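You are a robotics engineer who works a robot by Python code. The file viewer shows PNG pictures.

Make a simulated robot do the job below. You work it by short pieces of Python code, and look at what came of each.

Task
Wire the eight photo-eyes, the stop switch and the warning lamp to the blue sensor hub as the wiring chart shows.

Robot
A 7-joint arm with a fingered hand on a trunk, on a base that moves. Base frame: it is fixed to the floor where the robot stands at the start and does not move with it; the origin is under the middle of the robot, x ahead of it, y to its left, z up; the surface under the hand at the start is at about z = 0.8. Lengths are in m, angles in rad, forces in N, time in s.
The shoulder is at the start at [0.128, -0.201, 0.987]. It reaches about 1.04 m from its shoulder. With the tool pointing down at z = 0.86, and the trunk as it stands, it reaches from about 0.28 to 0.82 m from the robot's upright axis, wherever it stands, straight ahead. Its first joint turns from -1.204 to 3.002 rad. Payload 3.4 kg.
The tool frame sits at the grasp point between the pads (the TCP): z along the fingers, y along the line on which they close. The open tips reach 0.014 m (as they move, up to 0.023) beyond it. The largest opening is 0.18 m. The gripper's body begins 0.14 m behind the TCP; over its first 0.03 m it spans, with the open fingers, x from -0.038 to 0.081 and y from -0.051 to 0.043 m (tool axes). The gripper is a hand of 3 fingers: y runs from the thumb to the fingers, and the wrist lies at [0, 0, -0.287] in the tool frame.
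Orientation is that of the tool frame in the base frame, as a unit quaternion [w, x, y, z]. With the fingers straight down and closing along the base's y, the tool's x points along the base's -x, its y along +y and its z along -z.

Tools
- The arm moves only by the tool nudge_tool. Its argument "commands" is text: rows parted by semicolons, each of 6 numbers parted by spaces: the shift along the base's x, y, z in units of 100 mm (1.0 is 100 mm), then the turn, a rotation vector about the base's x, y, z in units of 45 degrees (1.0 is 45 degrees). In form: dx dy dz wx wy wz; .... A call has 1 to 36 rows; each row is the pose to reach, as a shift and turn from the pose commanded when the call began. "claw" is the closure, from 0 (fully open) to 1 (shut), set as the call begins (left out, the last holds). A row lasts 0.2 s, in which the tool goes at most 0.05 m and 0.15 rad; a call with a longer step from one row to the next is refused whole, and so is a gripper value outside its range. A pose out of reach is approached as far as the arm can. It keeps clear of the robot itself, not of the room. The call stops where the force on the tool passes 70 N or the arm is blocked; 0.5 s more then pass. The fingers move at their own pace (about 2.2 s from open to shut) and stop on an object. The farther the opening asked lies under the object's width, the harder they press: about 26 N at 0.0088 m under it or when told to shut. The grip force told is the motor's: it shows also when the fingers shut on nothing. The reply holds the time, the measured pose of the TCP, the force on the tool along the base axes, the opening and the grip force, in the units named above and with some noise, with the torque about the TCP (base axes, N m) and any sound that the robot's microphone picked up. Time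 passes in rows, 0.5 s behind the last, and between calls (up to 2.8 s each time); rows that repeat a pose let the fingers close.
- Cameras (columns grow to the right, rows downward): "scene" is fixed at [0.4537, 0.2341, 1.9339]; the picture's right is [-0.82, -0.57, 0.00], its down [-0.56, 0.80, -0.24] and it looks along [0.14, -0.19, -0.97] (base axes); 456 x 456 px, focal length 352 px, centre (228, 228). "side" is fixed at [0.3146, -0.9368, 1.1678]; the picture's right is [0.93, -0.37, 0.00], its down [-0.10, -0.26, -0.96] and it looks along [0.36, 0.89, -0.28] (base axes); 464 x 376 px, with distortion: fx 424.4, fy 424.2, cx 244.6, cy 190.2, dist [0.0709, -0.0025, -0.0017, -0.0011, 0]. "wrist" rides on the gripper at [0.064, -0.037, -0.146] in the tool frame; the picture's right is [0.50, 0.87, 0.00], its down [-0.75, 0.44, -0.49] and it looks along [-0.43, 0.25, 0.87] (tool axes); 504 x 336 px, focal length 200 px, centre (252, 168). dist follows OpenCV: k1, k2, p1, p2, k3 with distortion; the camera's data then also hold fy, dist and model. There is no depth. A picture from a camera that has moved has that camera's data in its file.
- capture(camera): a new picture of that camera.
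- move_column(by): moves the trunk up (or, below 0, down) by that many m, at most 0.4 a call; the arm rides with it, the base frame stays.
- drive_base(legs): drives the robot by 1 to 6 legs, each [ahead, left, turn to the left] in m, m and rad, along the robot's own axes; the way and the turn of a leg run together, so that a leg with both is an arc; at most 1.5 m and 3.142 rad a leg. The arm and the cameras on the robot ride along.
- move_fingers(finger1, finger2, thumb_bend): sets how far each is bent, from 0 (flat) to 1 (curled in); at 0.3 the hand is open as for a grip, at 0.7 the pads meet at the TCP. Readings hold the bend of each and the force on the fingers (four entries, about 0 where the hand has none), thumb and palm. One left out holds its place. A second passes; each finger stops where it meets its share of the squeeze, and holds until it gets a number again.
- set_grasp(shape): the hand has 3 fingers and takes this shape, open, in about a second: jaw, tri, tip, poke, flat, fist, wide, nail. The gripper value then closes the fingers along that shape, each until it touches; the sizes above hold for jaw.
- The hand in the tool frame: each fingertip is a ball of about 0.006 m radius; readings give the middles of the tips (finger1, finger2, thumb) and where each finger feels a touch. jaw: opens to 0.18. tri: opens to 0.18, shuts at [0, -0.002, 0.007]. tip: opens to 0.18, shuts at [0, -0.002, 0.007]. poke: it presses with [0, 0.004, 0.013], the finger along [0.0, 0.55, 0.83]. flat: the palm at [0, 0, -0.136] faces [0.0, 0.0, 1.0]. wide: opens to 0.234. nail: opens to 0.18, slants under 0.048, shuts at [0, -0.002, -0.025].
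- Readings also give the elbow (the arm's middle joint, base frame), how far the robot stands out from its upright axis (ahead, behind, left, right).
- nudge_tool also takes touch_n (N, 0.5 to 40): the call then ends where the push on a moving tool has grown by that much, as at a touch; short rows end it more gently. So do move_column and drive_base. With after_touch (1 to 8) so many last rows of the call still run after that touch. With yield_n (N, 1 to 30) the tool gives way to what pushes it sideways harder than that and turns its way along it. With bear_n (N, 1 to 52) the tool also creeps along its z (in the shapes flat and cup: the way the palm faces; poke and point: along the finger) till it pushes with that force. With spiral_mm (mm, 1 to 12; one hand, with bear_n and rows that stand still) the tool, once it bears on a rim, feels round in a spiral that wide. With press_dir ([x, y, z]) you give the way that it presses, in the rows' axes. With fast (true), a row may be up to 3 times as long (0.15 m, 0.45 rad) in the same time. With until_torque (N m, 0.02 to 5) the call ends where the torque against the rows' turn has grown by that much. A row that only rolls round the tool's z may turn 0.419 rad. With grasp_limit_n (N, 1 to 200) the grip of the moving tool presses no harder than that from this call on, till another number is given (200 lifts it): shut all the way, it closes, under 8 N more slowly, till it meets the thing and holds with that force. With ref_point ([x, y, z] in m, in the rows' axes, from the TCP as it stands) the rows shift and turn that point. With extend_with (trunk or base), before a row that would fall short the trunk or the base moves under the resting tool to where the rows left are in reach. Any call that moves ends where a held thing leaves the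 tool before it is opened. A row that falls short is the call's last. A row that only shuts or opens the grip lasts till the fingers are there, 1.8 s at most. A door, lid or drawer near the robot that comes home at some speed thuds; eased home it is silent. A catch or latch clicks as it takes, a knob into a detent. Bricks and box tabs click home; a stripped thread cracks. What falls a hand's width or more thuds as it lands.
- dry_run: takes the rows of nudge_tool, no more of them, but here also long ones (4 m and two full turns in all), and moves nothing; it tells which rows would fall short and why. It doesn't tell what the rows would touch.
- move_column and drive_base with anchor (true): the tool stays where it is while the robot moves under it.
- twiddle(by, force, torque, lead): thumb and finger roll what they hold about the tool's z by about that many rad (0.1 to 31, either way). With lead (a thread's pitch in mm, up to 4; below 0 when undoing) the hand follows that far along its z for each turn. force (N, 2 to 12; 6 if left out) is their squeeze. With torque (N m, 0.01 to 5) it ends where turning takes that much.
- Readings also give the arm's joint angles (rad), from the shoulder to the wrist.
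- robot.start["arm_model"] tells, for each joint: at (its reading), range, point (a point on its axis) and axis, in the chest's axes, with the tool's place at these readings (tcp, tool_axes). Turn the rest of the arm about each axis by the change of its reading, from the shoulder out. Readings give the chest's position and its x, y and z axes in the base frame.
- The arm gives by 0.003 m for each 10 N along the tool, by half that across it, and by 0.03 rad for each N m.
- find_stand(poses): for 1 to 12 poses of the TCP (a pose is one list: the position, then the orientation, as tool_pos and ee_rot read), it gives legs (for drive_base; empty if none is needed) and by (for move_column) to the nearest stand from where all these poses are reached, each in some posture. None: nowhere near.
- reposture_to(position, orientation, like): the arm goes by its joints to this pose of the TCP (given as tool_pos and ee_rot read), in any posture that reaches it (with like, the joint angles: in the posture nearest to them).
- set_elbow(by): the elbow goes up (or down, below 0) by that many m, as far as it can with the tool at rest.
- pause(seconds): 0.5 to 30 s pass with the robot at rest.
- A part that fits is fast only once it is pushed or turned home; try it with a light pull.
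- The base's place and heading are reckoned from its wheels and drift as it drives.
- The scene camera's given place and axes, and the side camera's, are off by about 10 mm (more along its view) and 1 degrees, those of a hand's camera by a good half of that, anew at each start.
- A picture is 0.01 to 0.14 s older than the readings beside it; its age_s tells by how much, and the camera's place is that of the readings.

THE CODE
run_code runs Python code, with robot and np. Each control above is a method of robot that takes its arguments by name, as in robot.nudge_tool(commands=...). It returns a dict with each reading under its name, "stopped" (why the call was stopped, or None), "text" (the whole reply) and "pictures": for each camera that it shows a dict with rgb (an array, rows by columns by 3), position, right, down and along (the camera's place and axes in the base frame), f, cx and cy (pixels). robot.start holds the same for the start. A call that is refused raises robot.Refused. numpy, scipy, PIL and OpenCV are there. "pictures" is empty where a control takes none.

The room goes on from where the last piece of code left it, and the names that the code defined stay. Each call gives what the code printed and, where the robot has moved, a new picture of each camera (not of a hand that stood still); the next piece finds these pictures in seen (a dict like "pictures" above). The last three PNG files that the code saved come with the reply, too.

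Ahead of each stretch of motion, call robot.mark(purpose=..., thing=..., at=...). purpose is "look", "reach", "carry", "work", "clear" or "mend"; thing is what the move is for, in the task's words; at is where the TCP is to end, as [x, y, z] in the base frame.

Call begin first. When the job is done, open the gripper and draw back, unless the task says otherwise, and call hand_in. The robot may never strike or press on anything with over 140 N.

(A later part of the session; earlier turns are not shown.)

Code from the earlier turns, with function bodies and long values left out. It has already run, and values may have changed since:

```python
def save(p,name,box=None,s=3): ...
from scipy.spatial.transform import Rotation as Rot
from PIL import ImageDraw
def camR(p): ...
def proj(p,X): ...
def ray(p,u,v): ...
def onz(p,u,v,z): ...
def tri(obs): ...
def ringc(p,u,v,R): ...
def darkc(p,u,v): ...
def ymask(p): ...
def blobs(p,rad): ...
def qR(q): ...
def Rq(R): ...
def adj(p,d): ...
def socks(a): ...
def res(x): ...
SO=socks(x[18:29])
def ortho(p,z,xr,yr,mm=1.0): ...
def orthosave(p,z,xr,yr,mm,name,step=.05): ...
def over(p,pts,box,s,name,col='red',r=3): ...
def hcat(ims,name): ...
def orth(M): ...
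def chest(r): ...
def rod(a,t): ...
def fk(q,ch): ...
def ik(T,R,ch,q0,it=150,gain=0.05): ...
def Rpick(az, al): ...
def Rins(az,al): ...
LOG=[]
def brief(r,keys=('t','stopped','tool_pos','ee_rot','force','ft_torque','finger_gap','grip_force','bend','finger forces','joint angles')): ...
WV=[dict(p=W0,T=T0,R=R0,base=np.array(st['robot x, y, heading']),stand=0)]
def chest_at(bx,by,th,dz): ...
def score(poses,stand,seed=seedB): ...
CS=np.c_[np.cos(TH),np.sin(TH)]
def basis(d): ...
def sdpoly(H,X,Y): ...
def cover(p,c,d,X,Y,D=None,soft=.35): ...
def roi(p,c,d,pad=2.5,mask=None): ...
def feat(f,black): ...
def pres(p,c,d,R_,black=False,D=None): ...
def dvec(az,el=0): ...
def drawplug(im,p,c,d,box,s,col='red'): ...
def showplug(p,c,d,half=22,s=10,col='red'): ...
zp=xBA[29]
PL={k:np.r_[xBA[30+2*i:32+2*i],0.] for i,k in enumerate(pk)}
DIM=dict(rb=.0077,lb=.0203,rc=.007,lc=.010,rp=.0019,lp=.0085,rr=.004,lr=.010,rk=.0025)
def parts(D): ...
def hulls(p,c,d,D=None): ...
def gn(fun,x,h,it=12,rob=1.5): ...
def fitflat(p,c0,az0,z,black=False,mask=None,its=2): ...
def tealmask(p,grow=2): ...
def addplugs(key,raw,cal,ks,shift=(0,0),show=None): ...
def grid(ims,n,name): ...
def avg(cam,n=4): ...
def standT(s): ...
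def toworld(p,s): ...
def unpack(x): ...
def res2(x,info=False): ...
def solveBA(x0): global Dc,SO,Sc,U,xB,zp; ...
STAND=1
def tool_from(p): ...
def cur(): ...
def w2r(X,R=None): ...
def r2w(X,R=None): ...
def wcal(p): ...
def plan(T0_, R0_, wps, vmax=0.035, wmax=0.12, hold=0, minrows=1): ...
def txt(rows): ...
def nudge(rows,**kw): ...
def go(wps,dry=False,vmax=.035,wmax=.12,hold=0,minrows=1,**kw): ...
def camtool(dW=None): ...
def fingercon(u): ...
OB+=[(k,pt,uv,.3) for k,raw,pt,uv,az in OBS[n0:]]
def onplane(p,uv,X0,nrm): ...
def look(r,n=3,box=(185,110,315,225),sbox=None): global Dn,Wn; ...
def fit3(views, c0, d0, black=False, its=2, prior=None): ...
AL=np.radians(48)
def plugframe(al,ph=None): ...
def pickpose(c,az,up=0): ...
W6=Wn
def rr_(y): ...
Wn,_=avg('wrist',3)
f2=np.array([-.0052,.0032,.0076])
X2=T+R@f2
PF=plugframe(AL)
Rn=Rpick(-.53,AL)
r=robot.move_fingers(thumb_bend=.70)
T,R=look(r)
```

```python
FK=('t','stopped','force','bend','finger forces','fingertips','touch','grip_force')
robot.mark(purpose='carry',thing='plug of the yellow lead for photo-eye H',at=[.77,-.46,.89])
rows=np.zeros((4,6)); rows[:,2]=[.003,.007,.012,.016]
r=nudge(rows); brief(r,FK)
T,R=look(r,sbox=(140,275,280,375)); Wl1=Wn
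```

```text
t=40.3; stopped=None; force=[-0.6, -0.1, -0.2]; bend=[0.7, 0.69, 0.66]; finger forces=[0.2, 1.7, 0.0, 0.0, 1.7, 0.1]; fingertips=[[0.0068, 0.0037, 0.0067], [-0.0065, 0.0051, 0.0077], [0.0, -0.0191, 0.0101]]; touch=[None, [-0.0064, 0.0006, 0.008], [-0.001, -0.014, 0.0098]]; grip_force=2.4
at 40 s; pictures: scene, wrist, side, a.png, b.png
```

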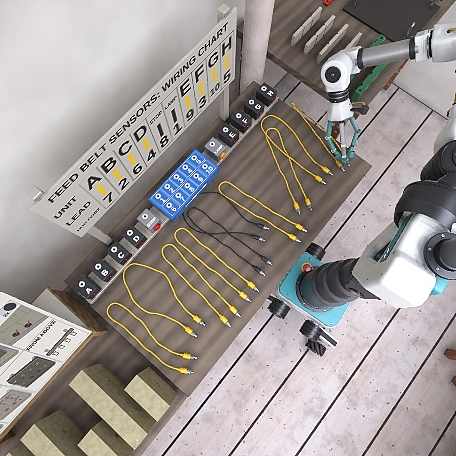

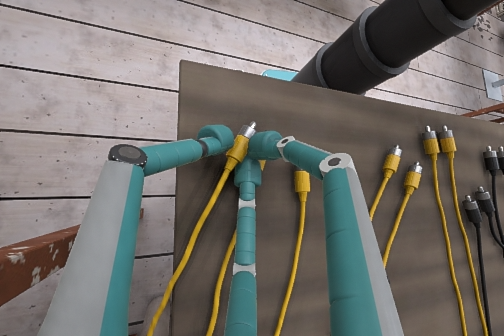

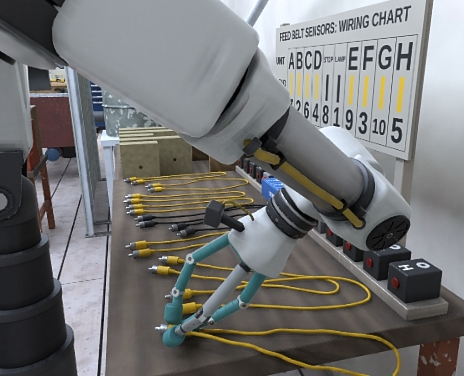

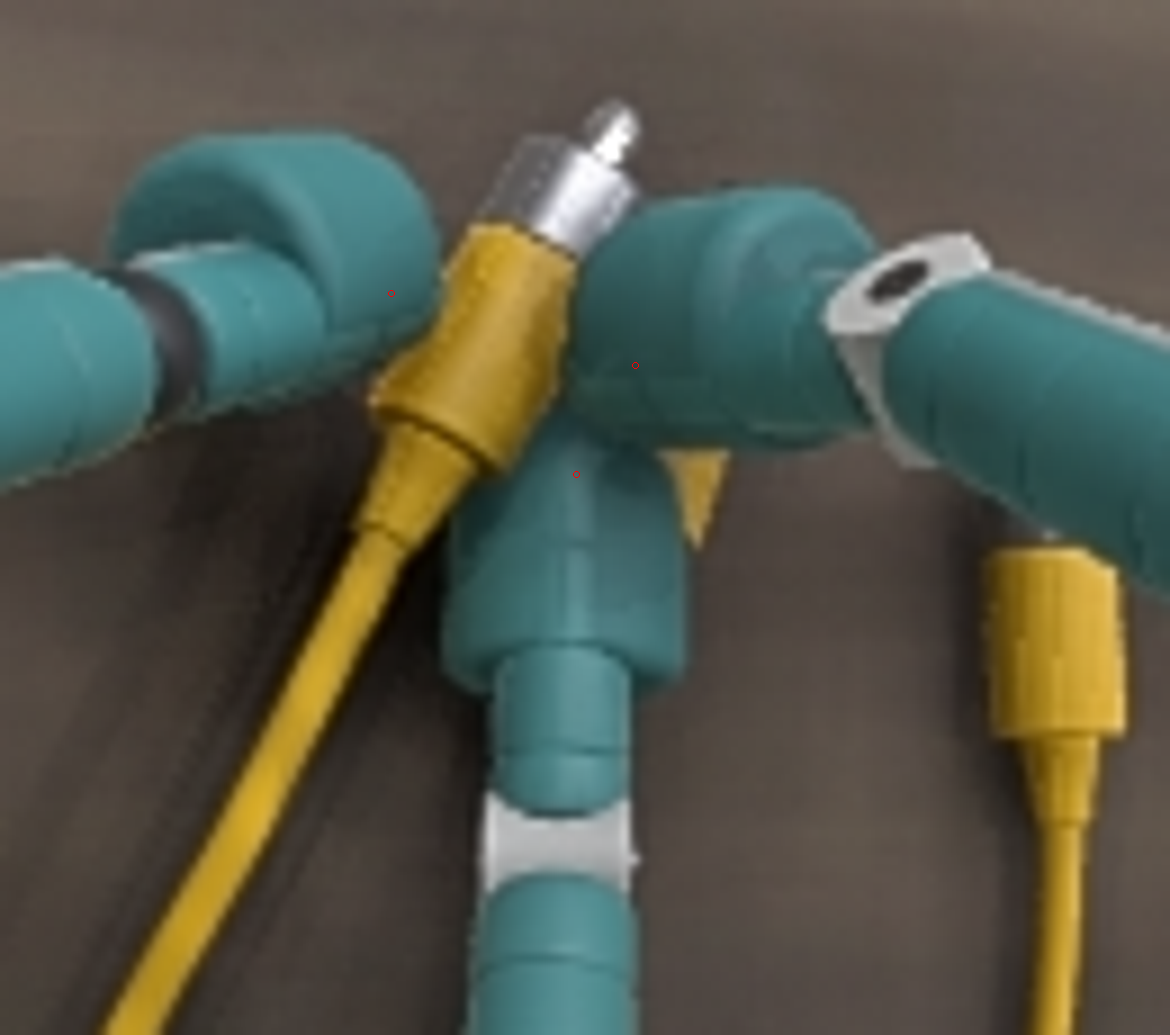

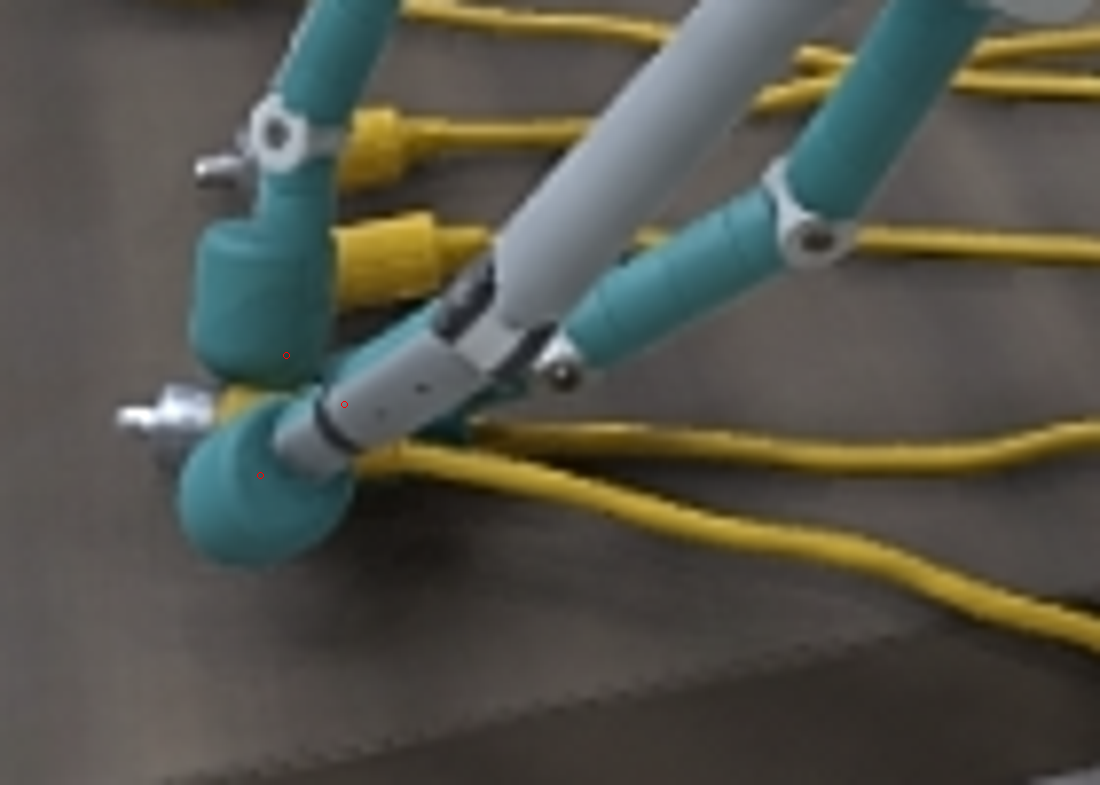

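```python
def toolpic(W):
    p=camtool(); p['rgb']=W['rgb']; return p
def inhand(W,c0,d0,black=False,sig=(.002,.15)):
    p=toolpic(W); vw=(c0-p['position'])/np.linalg.norm(c0-p['position'])
    pr=lambda c,d: np.r_[(c-c0)@vw/sig[0],(d-d0)/sig[1]]*3
    return fit3([(p,tealmask(W,1))],c0,d0,black,2,pr)
r=robot.pause(seconds=2); LOG.append(r); brief(r,FK)
Wl2,_=avg('wrist',3)
c0=np.array([-.002,-.007,.009]); ims=[]
for W in (Wl1,Wl2):
    c,d,e=inhand(W,c0,PF[:,2]); print(c,d,e,np.degrees(np.arctan2(d[0],d[2]))); ims.append(showplug(toolpic(W),c,d,35,10))
hcat(ims,'a.png')
```

```text
t=42.3; stopped=None; force=[-0.2, -1.8, 0.2]; bend=[0.7, 0.69, 0.66]; finger forces=[0.2, 1.8, 0.1, 0.1, 1.7, 0.1]; fingertips=[[0.0068, 0.0037, 0.0067], [-0.0065, 0.0051, 0.0077], [0.0, -0.0191, 0.0101]]; touch=[None, [-0.0058, 0.0004, 0.0079], [-0.0007, -0.0147, 0.01]]; grip_force=1.6
[-0.0019 -0.0079  0.0129] [0.7717 0.0668 0.6325] 1.0170078306959034 50.661608095693616
[-0.0019 -0.0078  0.0131] [0.7749 0.0668 0.6286] 1.0093742050322183 50.949675845782316
at 42 s; pictures: scene, wrist, side, a.png
```

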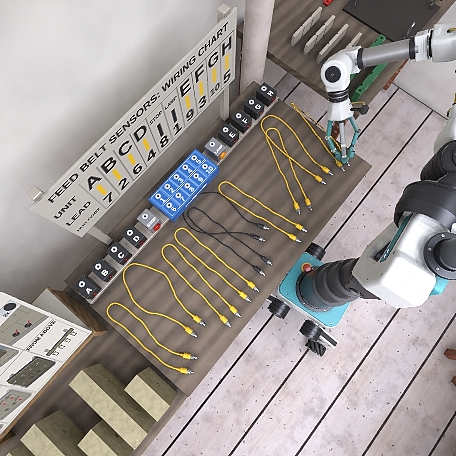

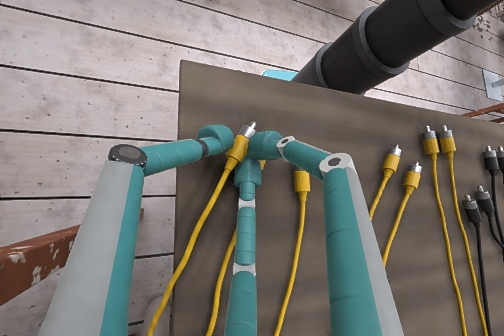

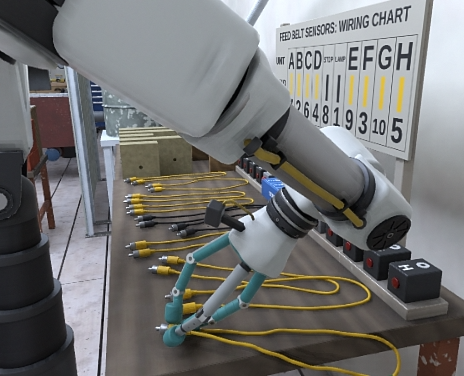

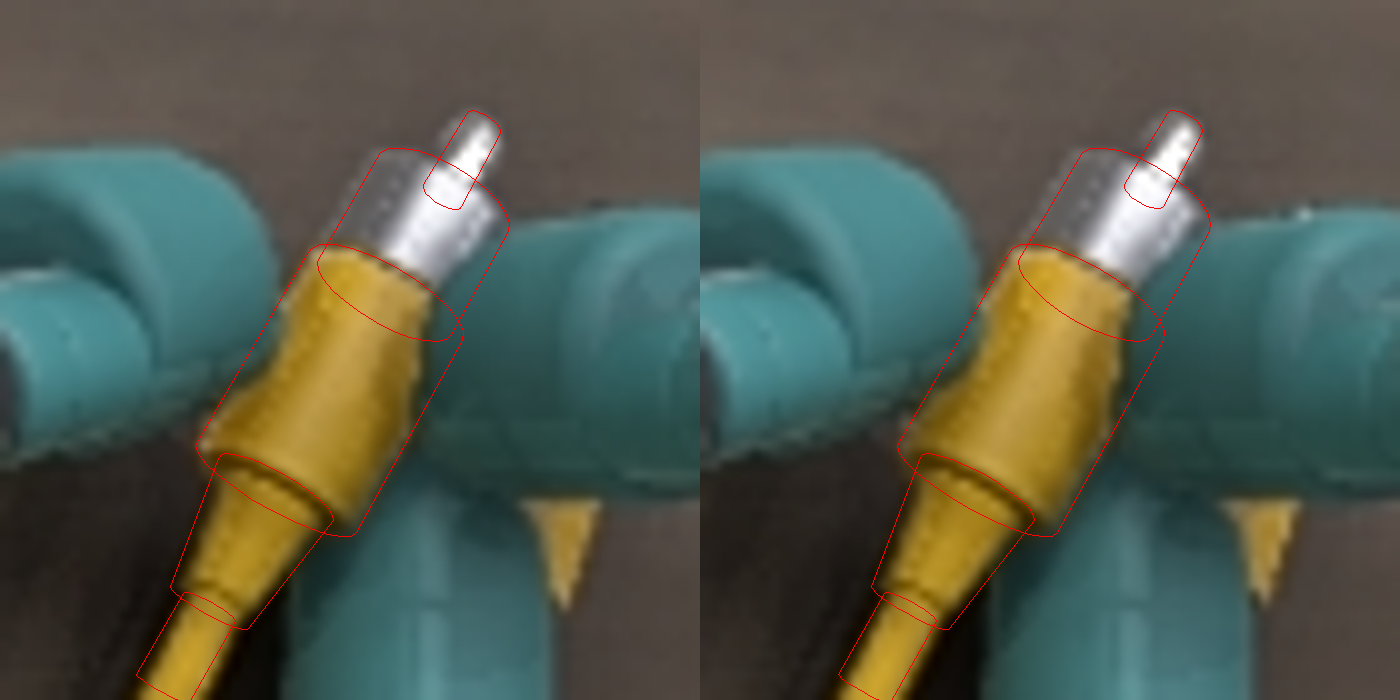

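```python
r=nudge([[0,.002,0,0,0,0]],grasp_limit_n=6.5); brief(r,FK)
r=robot.move_fingers(thumb_bend=.72); LOG.append(r); brief(r,FK)
Wl3,_=avg('wrist',3)
c,d,e=inhand(Wl3,c0,PF[:,2]); print(c,d,e,np.degrees(np.arctan2(d[0],d[2]))); hcat([ims[1],showplug(toolpic(Wl3),c,d,35,10)],'a.png')
```

```text
t=42.9; stopped=None; force=[-0.2, 0.1, 0.6]; bend=[0.7, 0.69, 0.66]; finger forces=[0.0, 1.4, 0.0, 0.0, 1.5, 0.1]; fingertips=[[0.0068, 0.0037, 0.0067], [-0.0071, 0.0054, 0.0088], [0.0, -0.0191, 0.0101]]; touch=[None, [-0.0064, 0.0004, 0.0097], [-0.0013, -0.0138, 0.0101]]; grip_force=1.7
t=43.8; stopped=None; force=[-0.4, 0.1, -0.5]; bend=[0.7, 0.68, 0.67]; finger forces=[1.0, 1.9, 0.1, 0.1, 2.5, 0.1]; fingertips=[[0.0057, 0.0029, 0.008], [-0.0088, 0.0064, 0.0104], [0.0004, -0.0169, 0.0098]]; touch=[[0.0039, -0.0009, 0.0124], [-0.0072, 0.0007, 0.0099], [-0.0004, -0.012, 0.0097]]; grip_force=2.7
[-0.0038 -0.0066  0.0136] [0.7434 0.0911 0.6626] 1.2029869117490446 48.29205935292745
at 44 s; pictures: scene, wrist, side, a.png
```

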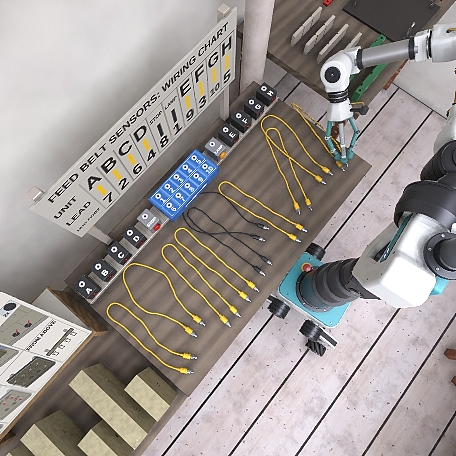

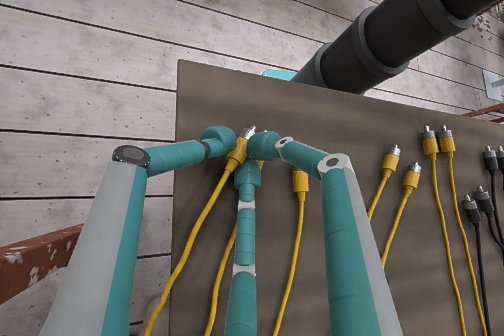

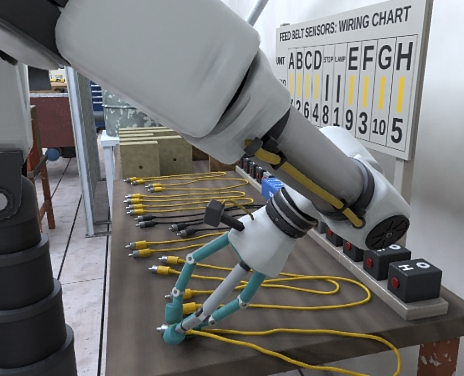

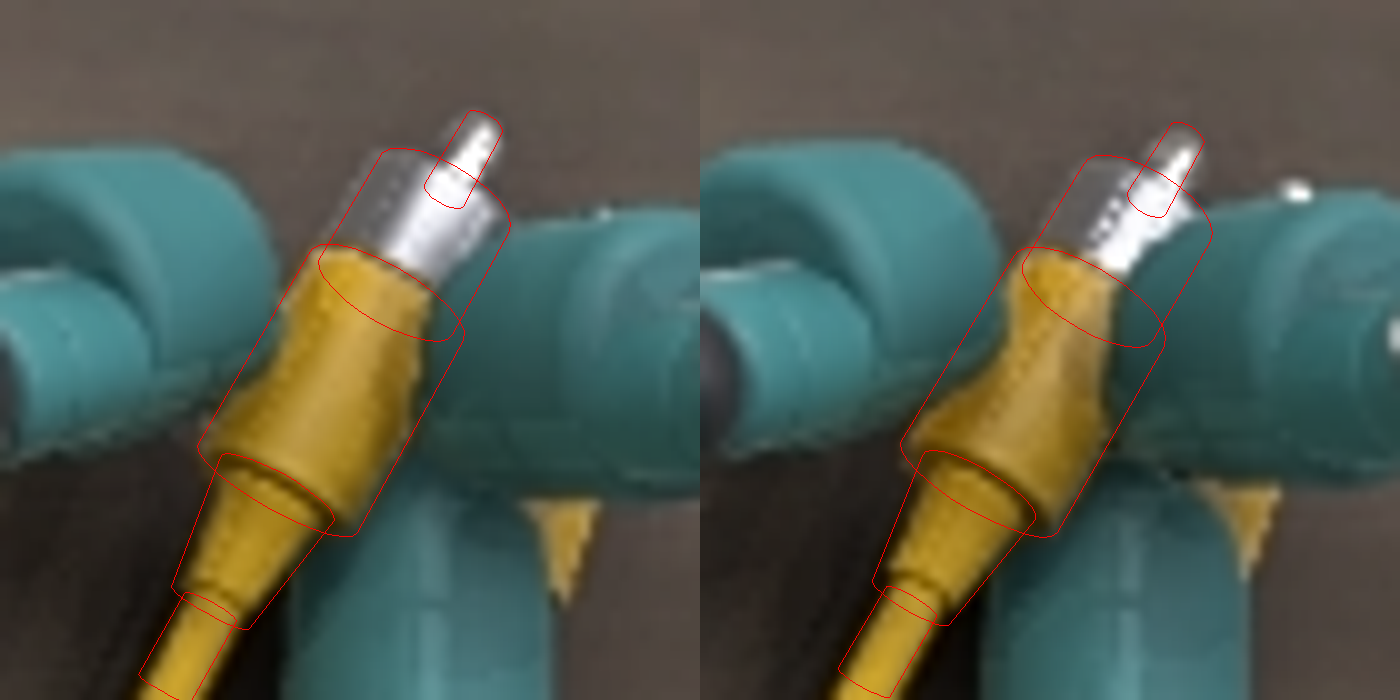

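```python
def Rfor(dt,az):
    dt=np.array(dt)/np.linalg.norm(dt); n=np.cross(dt,[0,1.,0]); n/=np.linalg.norm(n)
    A=np.c_[np.cross(n,dt),n,dt]; N=np.array([np.cos(az),np.sin(az),0]); D_=np.array([0,0,-1.])
    return np.c_[np.cross(N,D_),N,D_]@A.T
LT=lambda: DIM['lb']/2+DIM['lc']+DIM['lp']
def inspose(sock,ct,dt,az,up):
    R=Rfor(dt,az); return np.array(sock)+[0,0,up]-R@(ct+dt*LT()),R
ct=np.array([-.0028,-.007,.0112]); dt=d.copy()
def ikw(T,R):
    r=LOG[-1]; q,e,m=ik(*w2r(T,R),chest(r),r['joint angles'],it=60); return q,e,m
for az in (-.5,-.3,-.1,.1,.3):
    for s in ('5','H','1'):
        q,e,m=ikw(*inspose(SO[s],ct,dt,az,.01)); print(az,s,np.round(q,2),round(e,4),round(m.min(),2),m.argmin()+1)
from scipy.spatial.transform import Slerp
def mixR(Ra,Rb,s): return Rot.from_rotvec(Rot.from_matrix(Rb@Ra.T).as_rotvec()*s).as_matrix()@Ra
T,R=r2w(*cur()); Te,Re=inspose(SO['5'],ct,dt,-.1,.015)
wp=[(T+[.02,.02,.04],mixR(R,Re,.08)),(np.array([.56,-.27,.92]),mixR(R,Re,.45)),(Te+[-.06,-.01,.03],mixR(R,Re,.9)),(Te,Re)]
go(wp,dry=True,vmax=.03,wmax=.09); print(Te)
```

```text
-0.5 5 [ 1.14  0.23 -1.24  1.66 -2.86  1.96  3.  ] 0.0216 0.0 5
-0.5 H [ 0.8   1.11 -0.87  2.07 -2.72  1.53  2.83] 0.0 0.15 5
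-0.5 1 [ 1.23 -0.24 -1.3   1.08 -2.86  1.85  3.  ] 0.037 0.0 5
-0.3 5 [ 1.18  0.35 -1.31  1.78 -2.81  1.81  2.99] 0.0 0.01 7
-0.3 H [ 0.99  1.27 -1.14  2.1  -2.62  1.25  2.79] 0.0 0.21 7
-0.3 1 [ 1.23 -0.11 -1.35  1.3  -2.86  1.78  3.  ] 0.0037 0.0 7
-0.1 5 [ 1.18  0.46 -1.33  1.89 -2.77  1.65  2.88] 0.0 0.1 5
-0.1 H [ 1.24  1.39 -1.44  2.08 -2.53  0.95  2.66] 0.0 0.33 5
-0.1 1 [ 1.29  0.01 -1.44  1.46 -2.75  1.65  2.97] 0.0 0.03 7
0.1 5 [ 1.17  0.58 -1.32  1.96 -2.71  1.46  2.73] 0.0 0.15 5
0.1 H [ 1.37  1.47 -1.61  2.01 -2.37  0.68  2.37] 0.0 0.5 5
0.1 1 [ 1.3   0.12 -1.46  1.58 -2.71  1.51  2.86] 0.0 0.14 7
0.3 5 [ 1.18  0.7  -1.33  1.98 -2.62  1.23  2.56] 0.0 0.24 5
0.3 H [ 1.39  1.52 -1.68  1.88 -1.97  0.44  1.82] 0.0 0.63 4
0.3 1 [ 1.3   0.24 -1.46  1.67 -2.65  1.33  2.71] 0.0 0.21 5
21 every row is in reach
fingertips at the last pose, as now bent (base frame): [[0.817, -0.111, 0.909], [0.83, -0.109, 0.917], [0.821, -0.132, 0.913]]
[ 0.8168 -0.1104  0.9172]
at 44 s; pictures: scene, wrist, side
```

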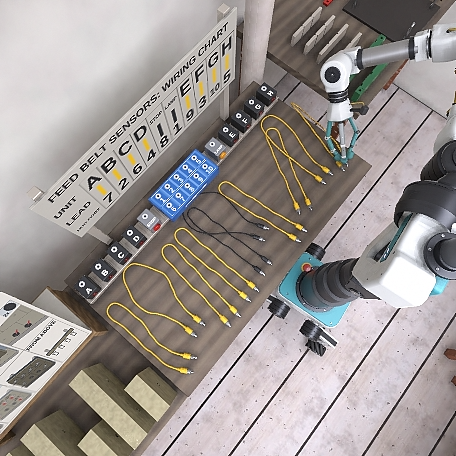

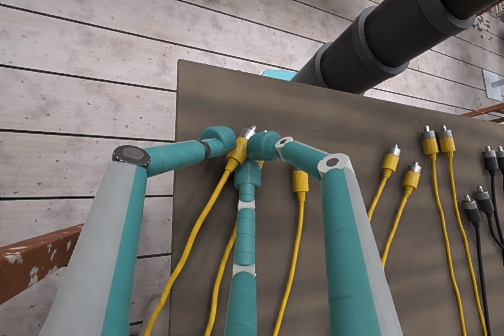

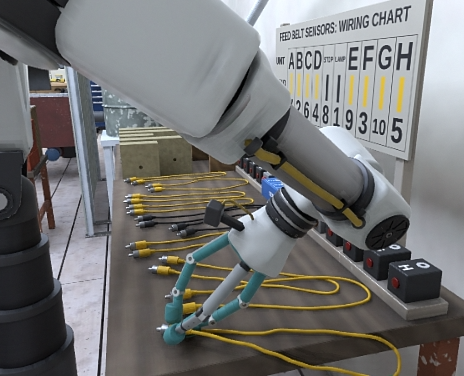

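```python
AZI=.2
Te,Re=inspose(SO['5'],ct,dt,AZI,.015)
robot.mark(purpose='carry',thing='yellow lead plug to hub port 5',at=Te.tolist())
wp=[(T+[.02,.02,.04],mixR(R,Re,.08)),(np.array([.57,-.27,.92]),mixR(R,Re,.45)),(Te+[-.05,-.01,.025],Re)]
r=go(wp,vmax=.03,wmax=.09); brief(r,FK+('joint angles',))
T,R=look(r)
```

```text
rows 21 miss mm [-1.4 -0.7  1.6] deg [0.4  0.16 0.04]
t=48.6; stopped=None; force=[0.1, 0.2, -0.5]; bend=[0.7, 0.68, 0.67]; finger forces=[0.0, 2.2, 0.0, 0.0, 2.3, 0.1]; fingertips=[[0.0057, 0.0029, 0.008], [-0.0088, 0.0064, 0.0104], [0.0003, -0.017, 0.009]]; touch=[None, [-0.0076, 0.0006, 0.0104], [-0.0014, -0.0123, 0.01]]; grip_force=3.0; joint angles=[1.534, 0.679, -1.67, 2.162, -2.546, 1.365, 2.96]
at 49 s; pictures: scene, wrist, side, a.png
```

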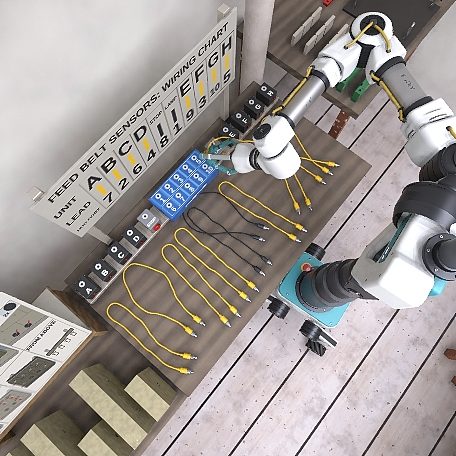

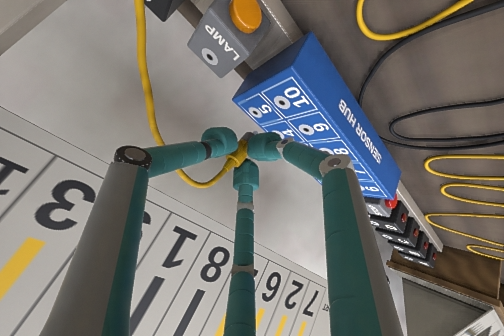

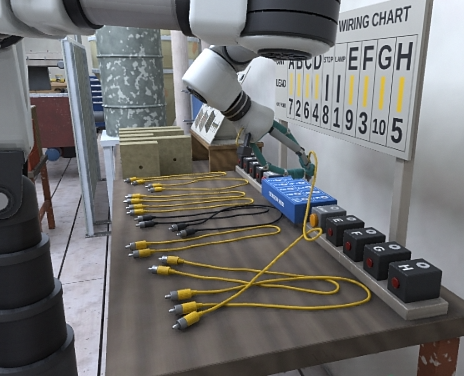

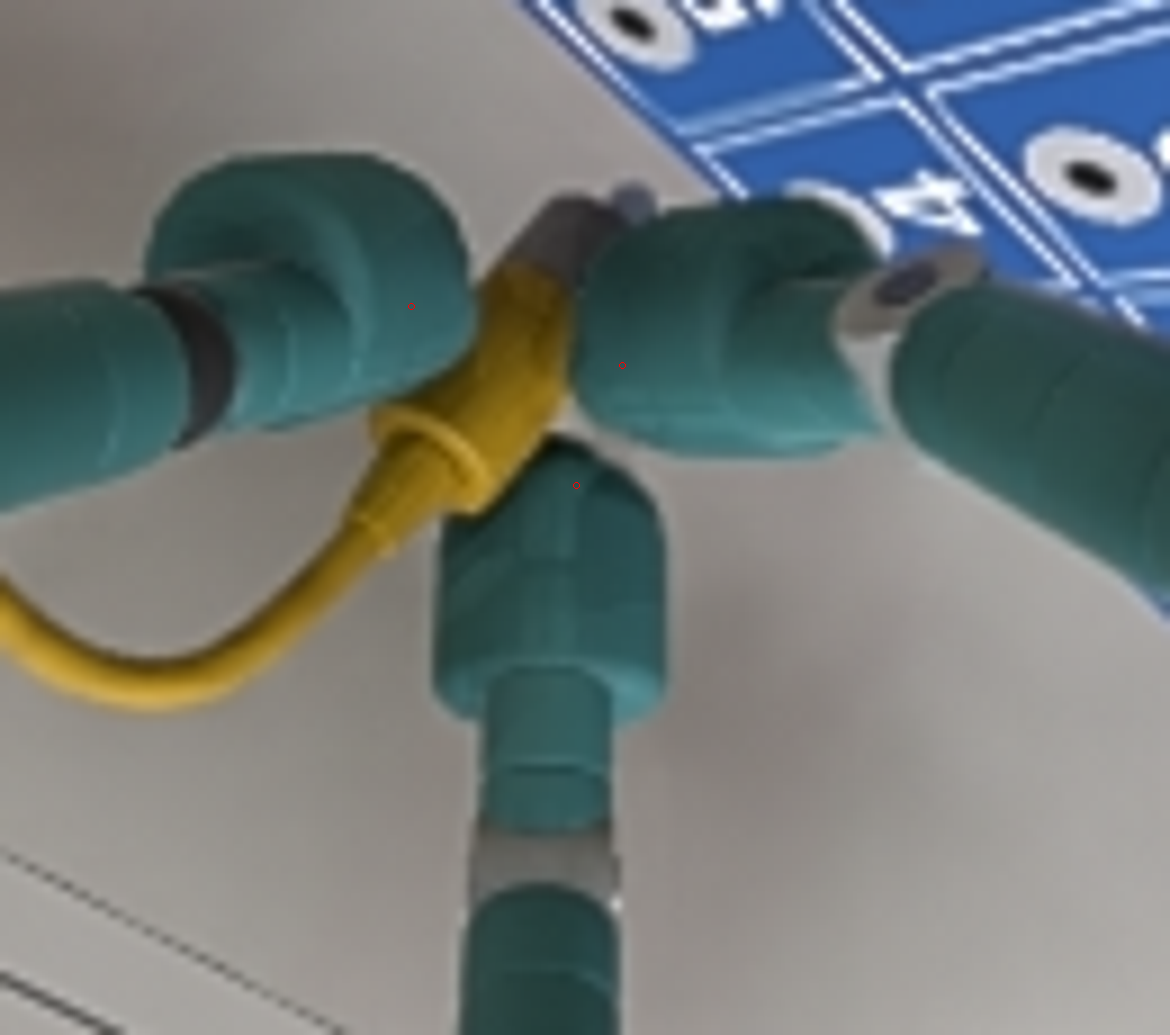

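```python
W7=Wn; D7,_=avg('side',5); S7,_=avg('scene',4)
def ringfit(p,X,R0=.0078,r0=.0027,mask=None,plot=False):
    # socket centre on its own level, by a ring template
    X=np.array(X,float); g=p['rgb'].astype(float).min(2)
    for it in range(2):
        uv=proj(p,X+np.c_[CS*.0105,np.zeros(len(CS))]); h,w=g.shape
        x0,y0=np.maximum(np.floor(uv.min(0)),0).astype(int); x1,y1=np.minimum(np.ceil(uv.max(0)),[w,h]).astype(int)
        Y,Xp=np.mgrid[y0:y1,x0:x1]
        if Y.size<10: return None,9
        off=np.array([(a_,b_) for a_ in(.17,.5,.83) for b_ in(.17,.5,.83)])
        uu=Xp[...,None]+off[:,0]; vv=Y[...,None]+off[:,1]
        dd=np.stack([(uu-p['cx'])/p['f'],(vv-p['cy'])/p['f'],np.ones_like(uu)],-1)@camR(p)
        Pp=(p['position']+dd*((X[2]-p['position'][2])/dd[...,2])[...,None])[...,:2]
        m=np.linalg.norm(Pp[:,:,4]-X[:2],axis=-1)<.0098
        if mask is not None: m&=mask[Y,Xp]
        if m.sum()<15: return None,9
        Pp=Pp[m]; G=g[Y,Xp][m]; sf=.0004
        def fun(y):
            rr=np.linalg.norm(Pp-y[:2],axis=-1); a1=(1/(1+np.exp(np.clip((rr-y[3])/sf,-30,30)))).mean(1); a2=(1/(1+np.exp(np.clip((rr-y[2])/sf,-30,30)))).mean(1)
            C=np.c_[1-a2,a2-a1,a1]; k=np.linalg.solve(C.T@C+1e-3*np.eye(3),C.T@G); return np.r_[(C@k-G)/12,(y[2]-R0)/.0002,(y[3]-r0)/.0002]
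        y,r_=gn(fun,[X[0],X[1],R0,r0],[3e-5]*4,it=20); X[:2]=y[:2]
    if plot: print('   ring',np.round(y[2:]*1000,2))
    return X,np.sqrt(np.mean(r_**2))
Wa=wcal(W7); mk=tealmask(W7); pts=[]
for s in ('LAMP','5','10','9'):
    X,e=ringfit(Wa,SO[s],mask=mk,plot=True); print(s,np.round((X-SO[s])*1000,1),round(e,2)); pts.append(X)
over(Wa,pts,(180,30,340,200),7,'a.png')
T,R=r2w(*tool_from(W7))
c,d,e=inhand(W7,ct,np.array([.55,.1,.83]),sig=(.0015,.5)); print(c,d,e,np.degrees(np.arctan2(d[0],d[2])))
hcat([showplug(toolpic(W7),c,d,35,9),showplug(adj(D7,U['D']),T+R@c,R@d,25,12),showplug(adj(S7,U['S']),T+R@c,R@d,25,12)],'b.png')
save(D7,'c.png',(140,130,400,345),5)
```

```text
ring [9.31 3.13]
LAMP [-1.4 -0.2  0. ] 0.75
   ring [8.96 3.14]
5 [-1.8 -0.3  0. ] 0.91
   ring [9.32 3.12]
10 [-1.3 -0.6  0. ] 1.03
   ring [9.33 3.1 ]
9 [-1.6 -0.8  0. ] 1.16
[-0.0089 -0.0039  0.0228] [0.5806 0.2563 0.7727] 1.3913557004315669 36.92113835858277
at 51 s; pictures: a.png, b.png, c.png
```

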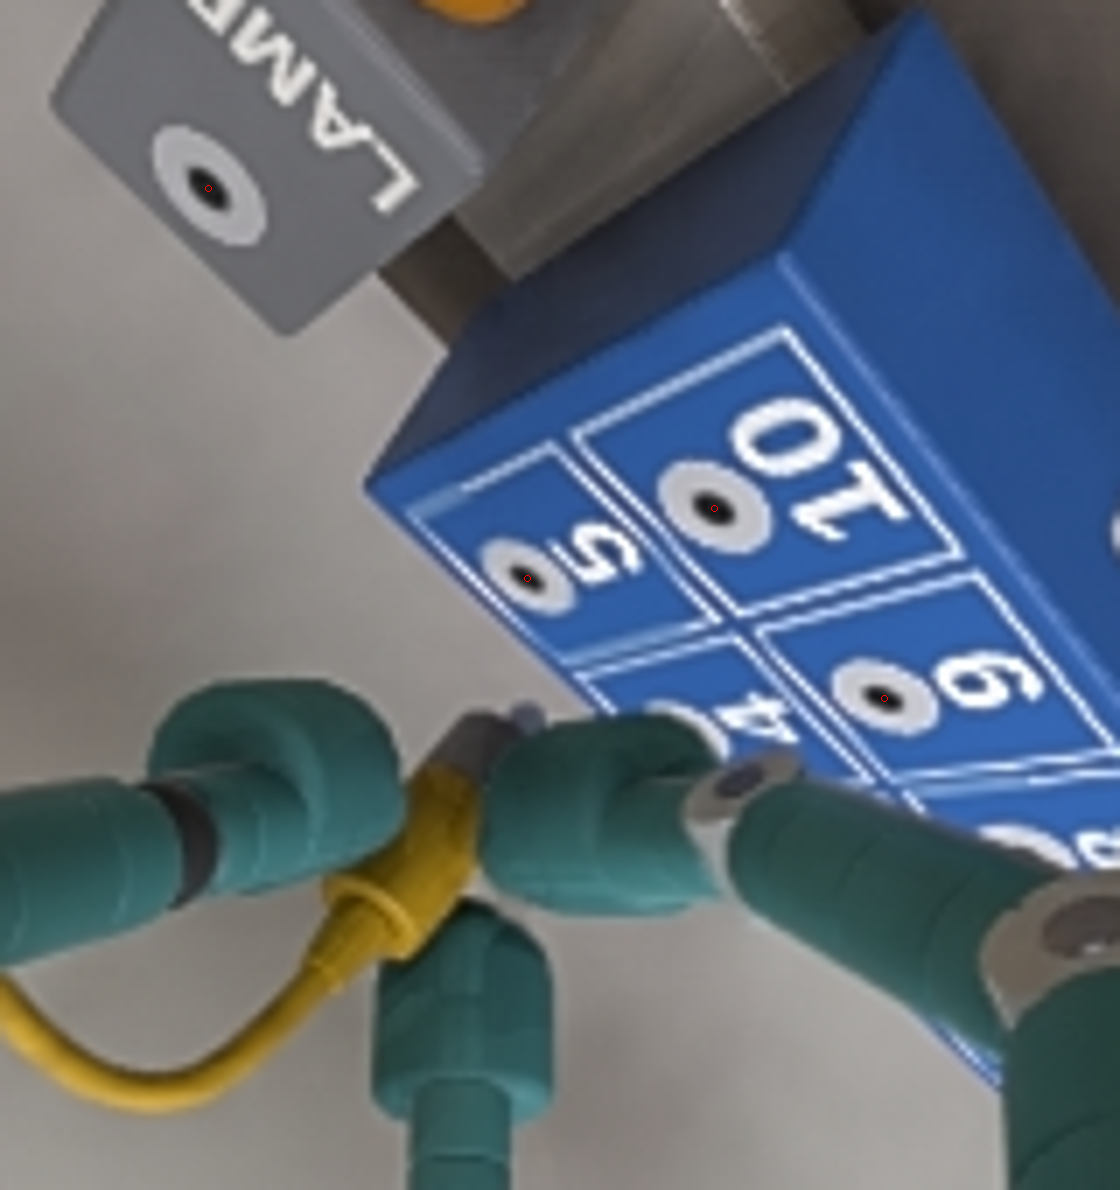

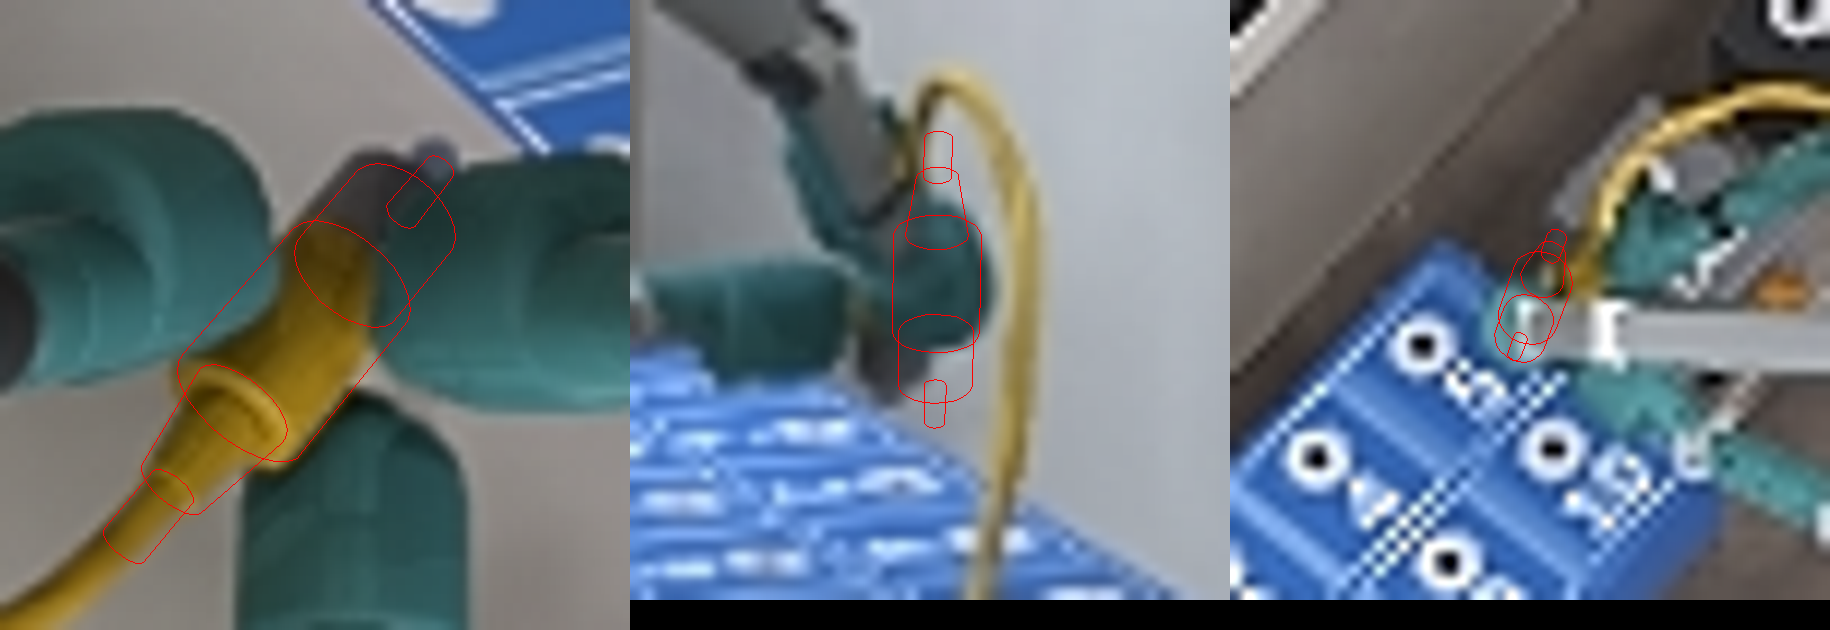

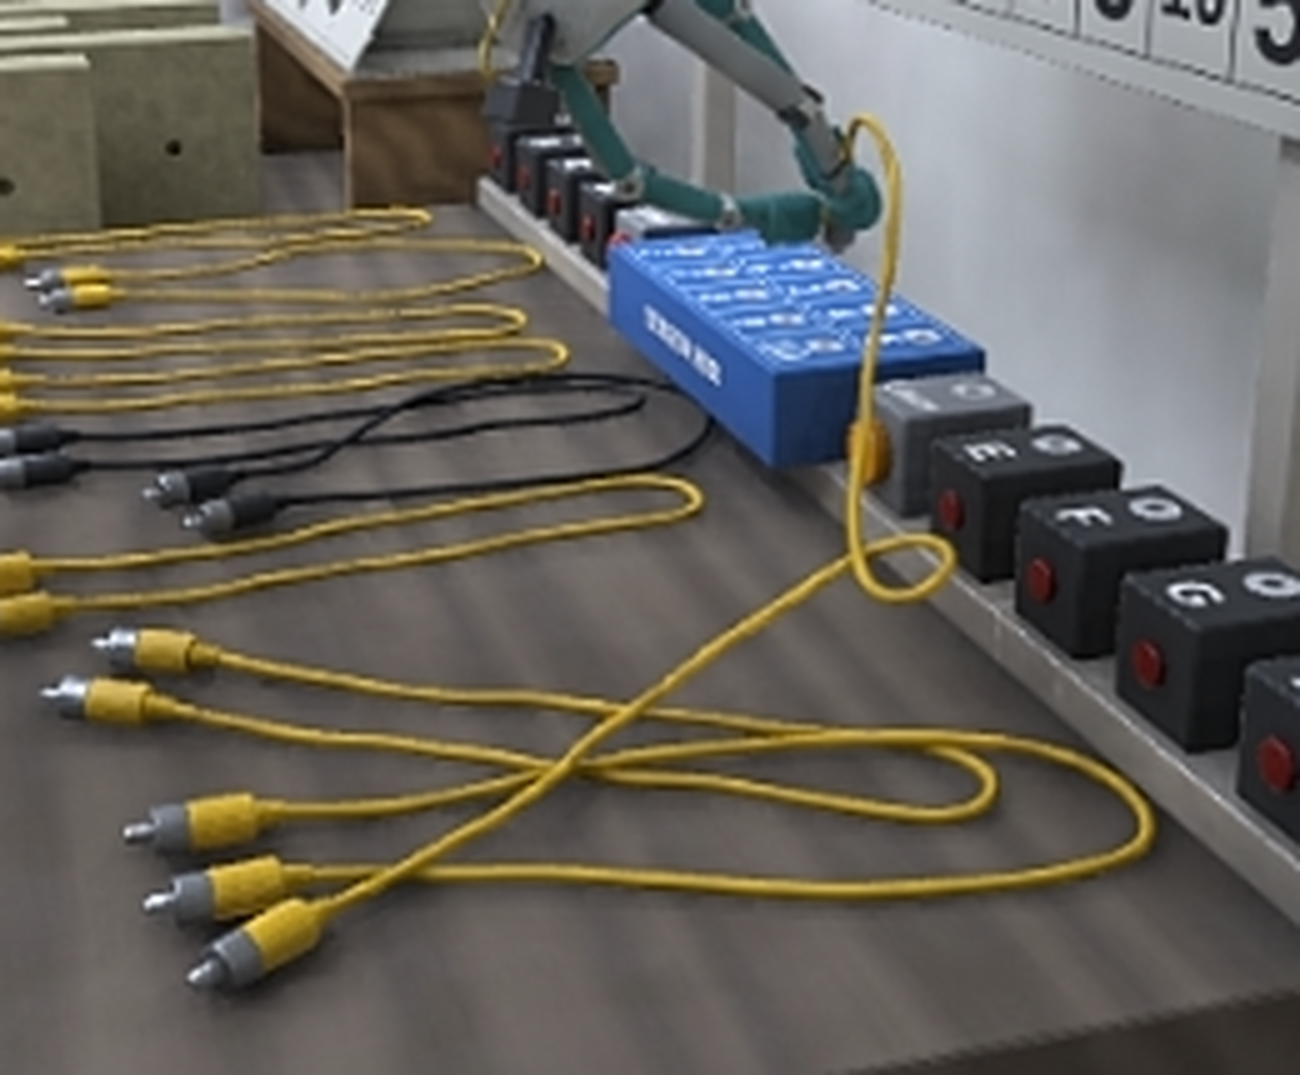

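```python
_rf=ringfit
def ringfit(p,X,R0=.0094,r0=.0031,mask=None,plot=False):
    X=np.array(X,float); g=p['rgb'].astype(float).min(2)
    for it in range(2):
        uv=proj(p,X+np.c_[CS*.0125,np.zeros(len(CS))]); h,w=g.shape
        x0,y0=np.maximum(np.floor(uv.min(0)),0).astype(int); x1,y1=np.minimum(np.ceil(uv.max(0)),[w,h]).astype(int)
        if x1<=x0 or y1<=y0 or (X-p['position'])@p['along']<.03: return None,9
        Y,Xp=np.mgrid[y0:y1,x0:x1]
        off=np.array([(a_,b_) for a_ in(.17,.5,.83) for b_ in(.17,.5,.83)])
        uu=Xp[...,None]+off[:,0]; vv=Y[...,None]+off[:,1]
        dd=np.stack([(uu-p['cx'])/p['f'],(vv-p['cy'])/p['f'],np.ones_like(uu)],-1)@camR(p)
        Pp=(p['position']+dd*((X[2]-p['position'][2])/dd[...,2])[...,None])[...,:2]
        m=np.linalg.norm(Pp[:,:,4]-X[:2],axis=-1)<.0115; n_all=m.sum()
        if mask is not None: m&=mask[Y,Xp]
        if m.sum()<max(15,.55*n_all): return None,9
        Pp=Pp[m]; G=g[Y,Xp][m]; sf=.0004
        def fun(y):
            rr=np.linalg.norm(Pp-y[:2],axis=-1); a1=(1/(1+np.exp(np.clip((rr-y[3])/sf,-30,30)))).mean(1); a2=(1/(1+np.exp(np.clip((rr-y[2])/sf,-30,30)))).mean(1)
            C=np.c_[1-a2,a2-a1,a1]; k=np.linalg.solve(C.T@C+1e-3*np.eye(3),C.T@G); return np.r_[(C@k-G)/12,(y[2]-R0)/.0001,(y[3]-r0)/.0001]
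        y,r_=gn(fun,[X[0],X[1],R0,r0],[3e-5]*4,it=20); X[:2]=y[:2]
    if plot: print('   ring',np.round(y[2:]*1000,2))
    return X,np.sqrt(np.mean(r_**2))
def addrings(W,ks,sig=.15):
    WV.append(dict(p=W,stand=STAND)); i=len(WV)-1; Wa=wcal(W); mk=tealmask(W)&(ymask(W)<.2)
    for s in ks:
        X,e=ringfit(Wa,SO[s],mask=mk)
        if X is None: print(s,'not seen'); continue
        print(s,np.round((X-SO[s])*1000,1),round(e,2)); OB.append((i,s,proj(Wa,X)[0],sig))
addrings(W7,('LAMP','5','10','9'))
WV.append(dict(p=W6,stand=1)); Wa=wcal(W6)
for k in (2,4,5,6,7):
    x_,e=fitflat(Wa,PL[k][:2],PL[k][2],zp,mask=tealmask(W6)); OB.append((len(WV)-1,k,proj(Wa,np.r_[x_[:2],zp])[0],.4))
solveBA(xB)
def pinchmid(r):
    t=r['touch']; return (np.array(t[1])+np.array(t[2]))/2
def inhand(W,c0,d0,M,black=False,extra=None):
    p=toolpic(W); vw=(c0-p['position'])/np.linalg.norm(c0-p['position'])
    def pr(c,d):
        w=vw-d*(vw@d); w/=np.linalg.norm(w); return np.repeat((c-M)@w/.0005,60)
    return fit3([(p,tealmask(W,1))],c0,d0,black,2,pr)
M=pinchmid(r); T,R=r2w(*tool_from(W7))
c,d,e=inhand(W7,M+[.002,0,.003],np.array([.5,.25,.83])/np.linalg.norm([.5,.25,.83]),M); print(M,c,d,e,np.degrees(np.arctan2(d[0],d[2])),'world d',R@d)
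hcat([showplug(toolpic(W7),c,d,35,9),showplug(adj(D7,U['D']),T+R@c,R@d,25,12),showplug(adj(S7,U['S']),T+R@c,R@d,25,12)],'b.png')
```

```text
LAMP [-1.3 -0.2  0. ] 0.59
5 [-1.8 -0.3  0. ] 1.28
10 [-1.3 -0.6  0. ] 0.96
9 [-1.7 -0.8  0. ] 1.38
S 40 rms px 0.28 worst 5 0.77
D 20 rms px 0.13 worst 2 0.35
0 26 rms px 0.16 worst H 0.4
1 36 rms px 0.21 worst LAMP 0.55
2 4 rms px 0.2 worst 2 0.44
3 8 rms px 0.14 worst 0 0.25
4 3 rms px 0.18 worst 3 0.32
5 4 rms px 0.05 worst 5 0.09
6 5 rms px 0.39 worst 6 0.81
S [ 0.001   0.0003 -0.0145 -0.0036 -0.0077 -0.0031] 
   +- [0.0039 0.0033 0.0018 0.0028 0.0033 0.002 ]
W [ 0.0028  0.0016 -0.0023 -0.0079 -0.0052  0.0149] 
   +- [0.0003 0.0004 0.0003 0.0008 0.0011 0.0012]
D [ 0.0009  0.0056  0.0179  0.0014  0.0118 -0.0042] 
   +- [0.0016 0.0012 0.0013 0.0011 0.0021 0.002 ]
so [ 0.8197 -0.0307 -0.0912  0.8675  0.8672  0.0697  0.1645  0.0439  0.0141 -0.0337 -0.0002] 
   +- [0.0011 0.0007 0.0018 0.0005 0.0005 0.0001 0.0004 0.0001 0.0003 0.0003 0.0002]
zp 0.8085 
   +- 0.0008
st [[0.     0.     0.    ]
 [0.0005 0.0015 0.0018]] 
   +- [[0.     0.     0.    ]
 [0.0004 0.0004 0.0013]]
[-0.0045 -0.0059  0.0102] [-0.0042 -0.0065  0.0114] [0.1973 0.2354 0.9517] 1.1409040716428465 11.714205641220437 world d [ 0.5334  0.2803 -0.7981]
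at 51 s; pictures: b.png
```

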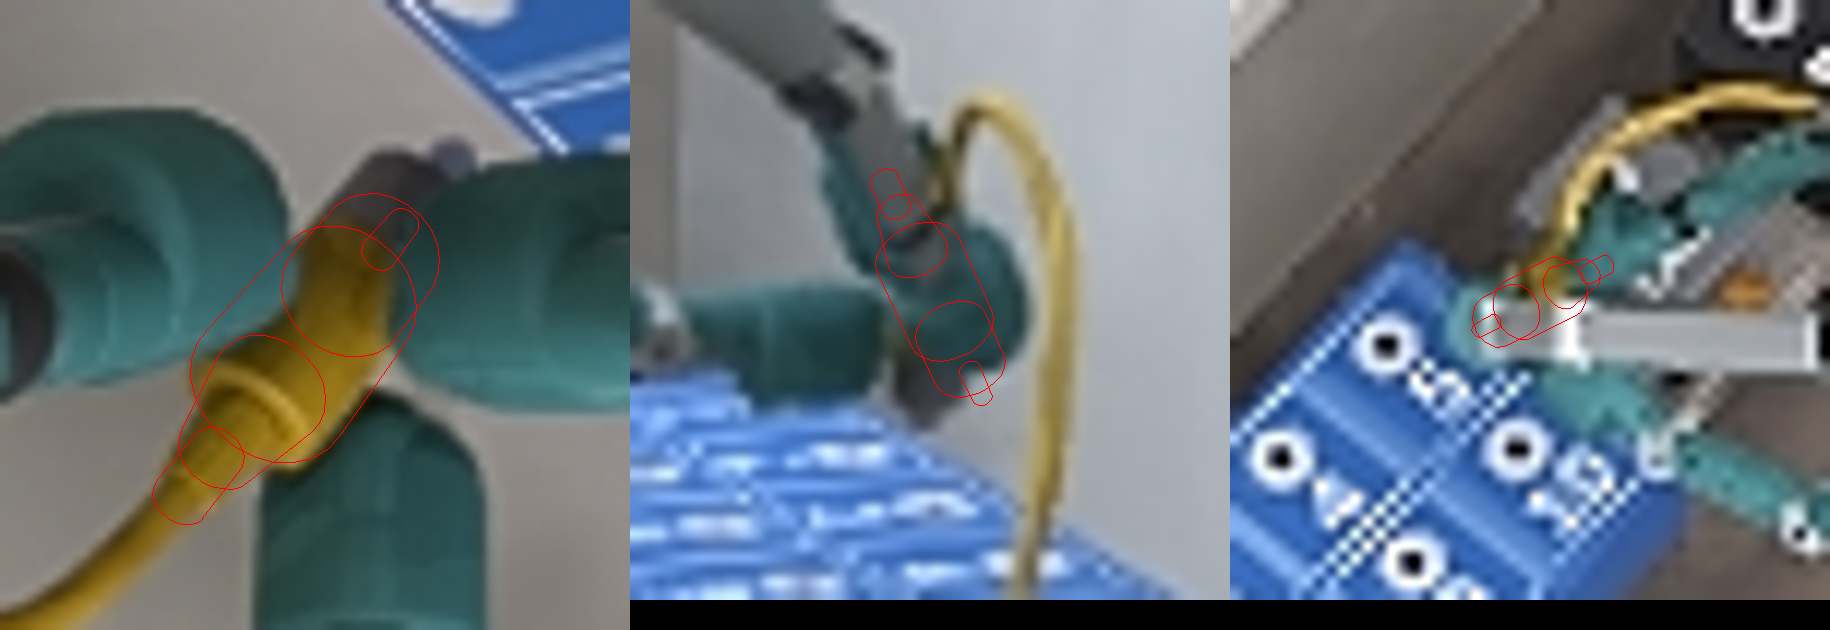

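```python
Wa=wcal(W6)
im=over(Wa,[],(205,115,265,180),16,None); 
im2=over(toolpic(W7),[],(205,115,265,180),16,None)
def ticks(im,box,s,step=5):
    d=ImageDraw.Draw(im)
    for u in range(int(np.ceil(box[0]/step))*step,box[2],step):
        for v in range(int(np.ceil(box[1]/step))*step,box[3],step):
            x_,y_=(u-box[0])*s,(v-box[1])*s; d.line([(x_-2,y_),(x_+2,y_)],fill='magenta'); d.line([(x_,y_-2),(x_,y_+2)],fill='magenta')
    return im
im.save('a.png'); im2.save('b.png')
g=D7['rgb'].astype(float); g=(255*(g/255)**.6).astype(np.uint8)
save(g,'c.png',(285,140,330,190),20)
```

```text
at 51 s; pictures: a.png, b.png, c.png
```

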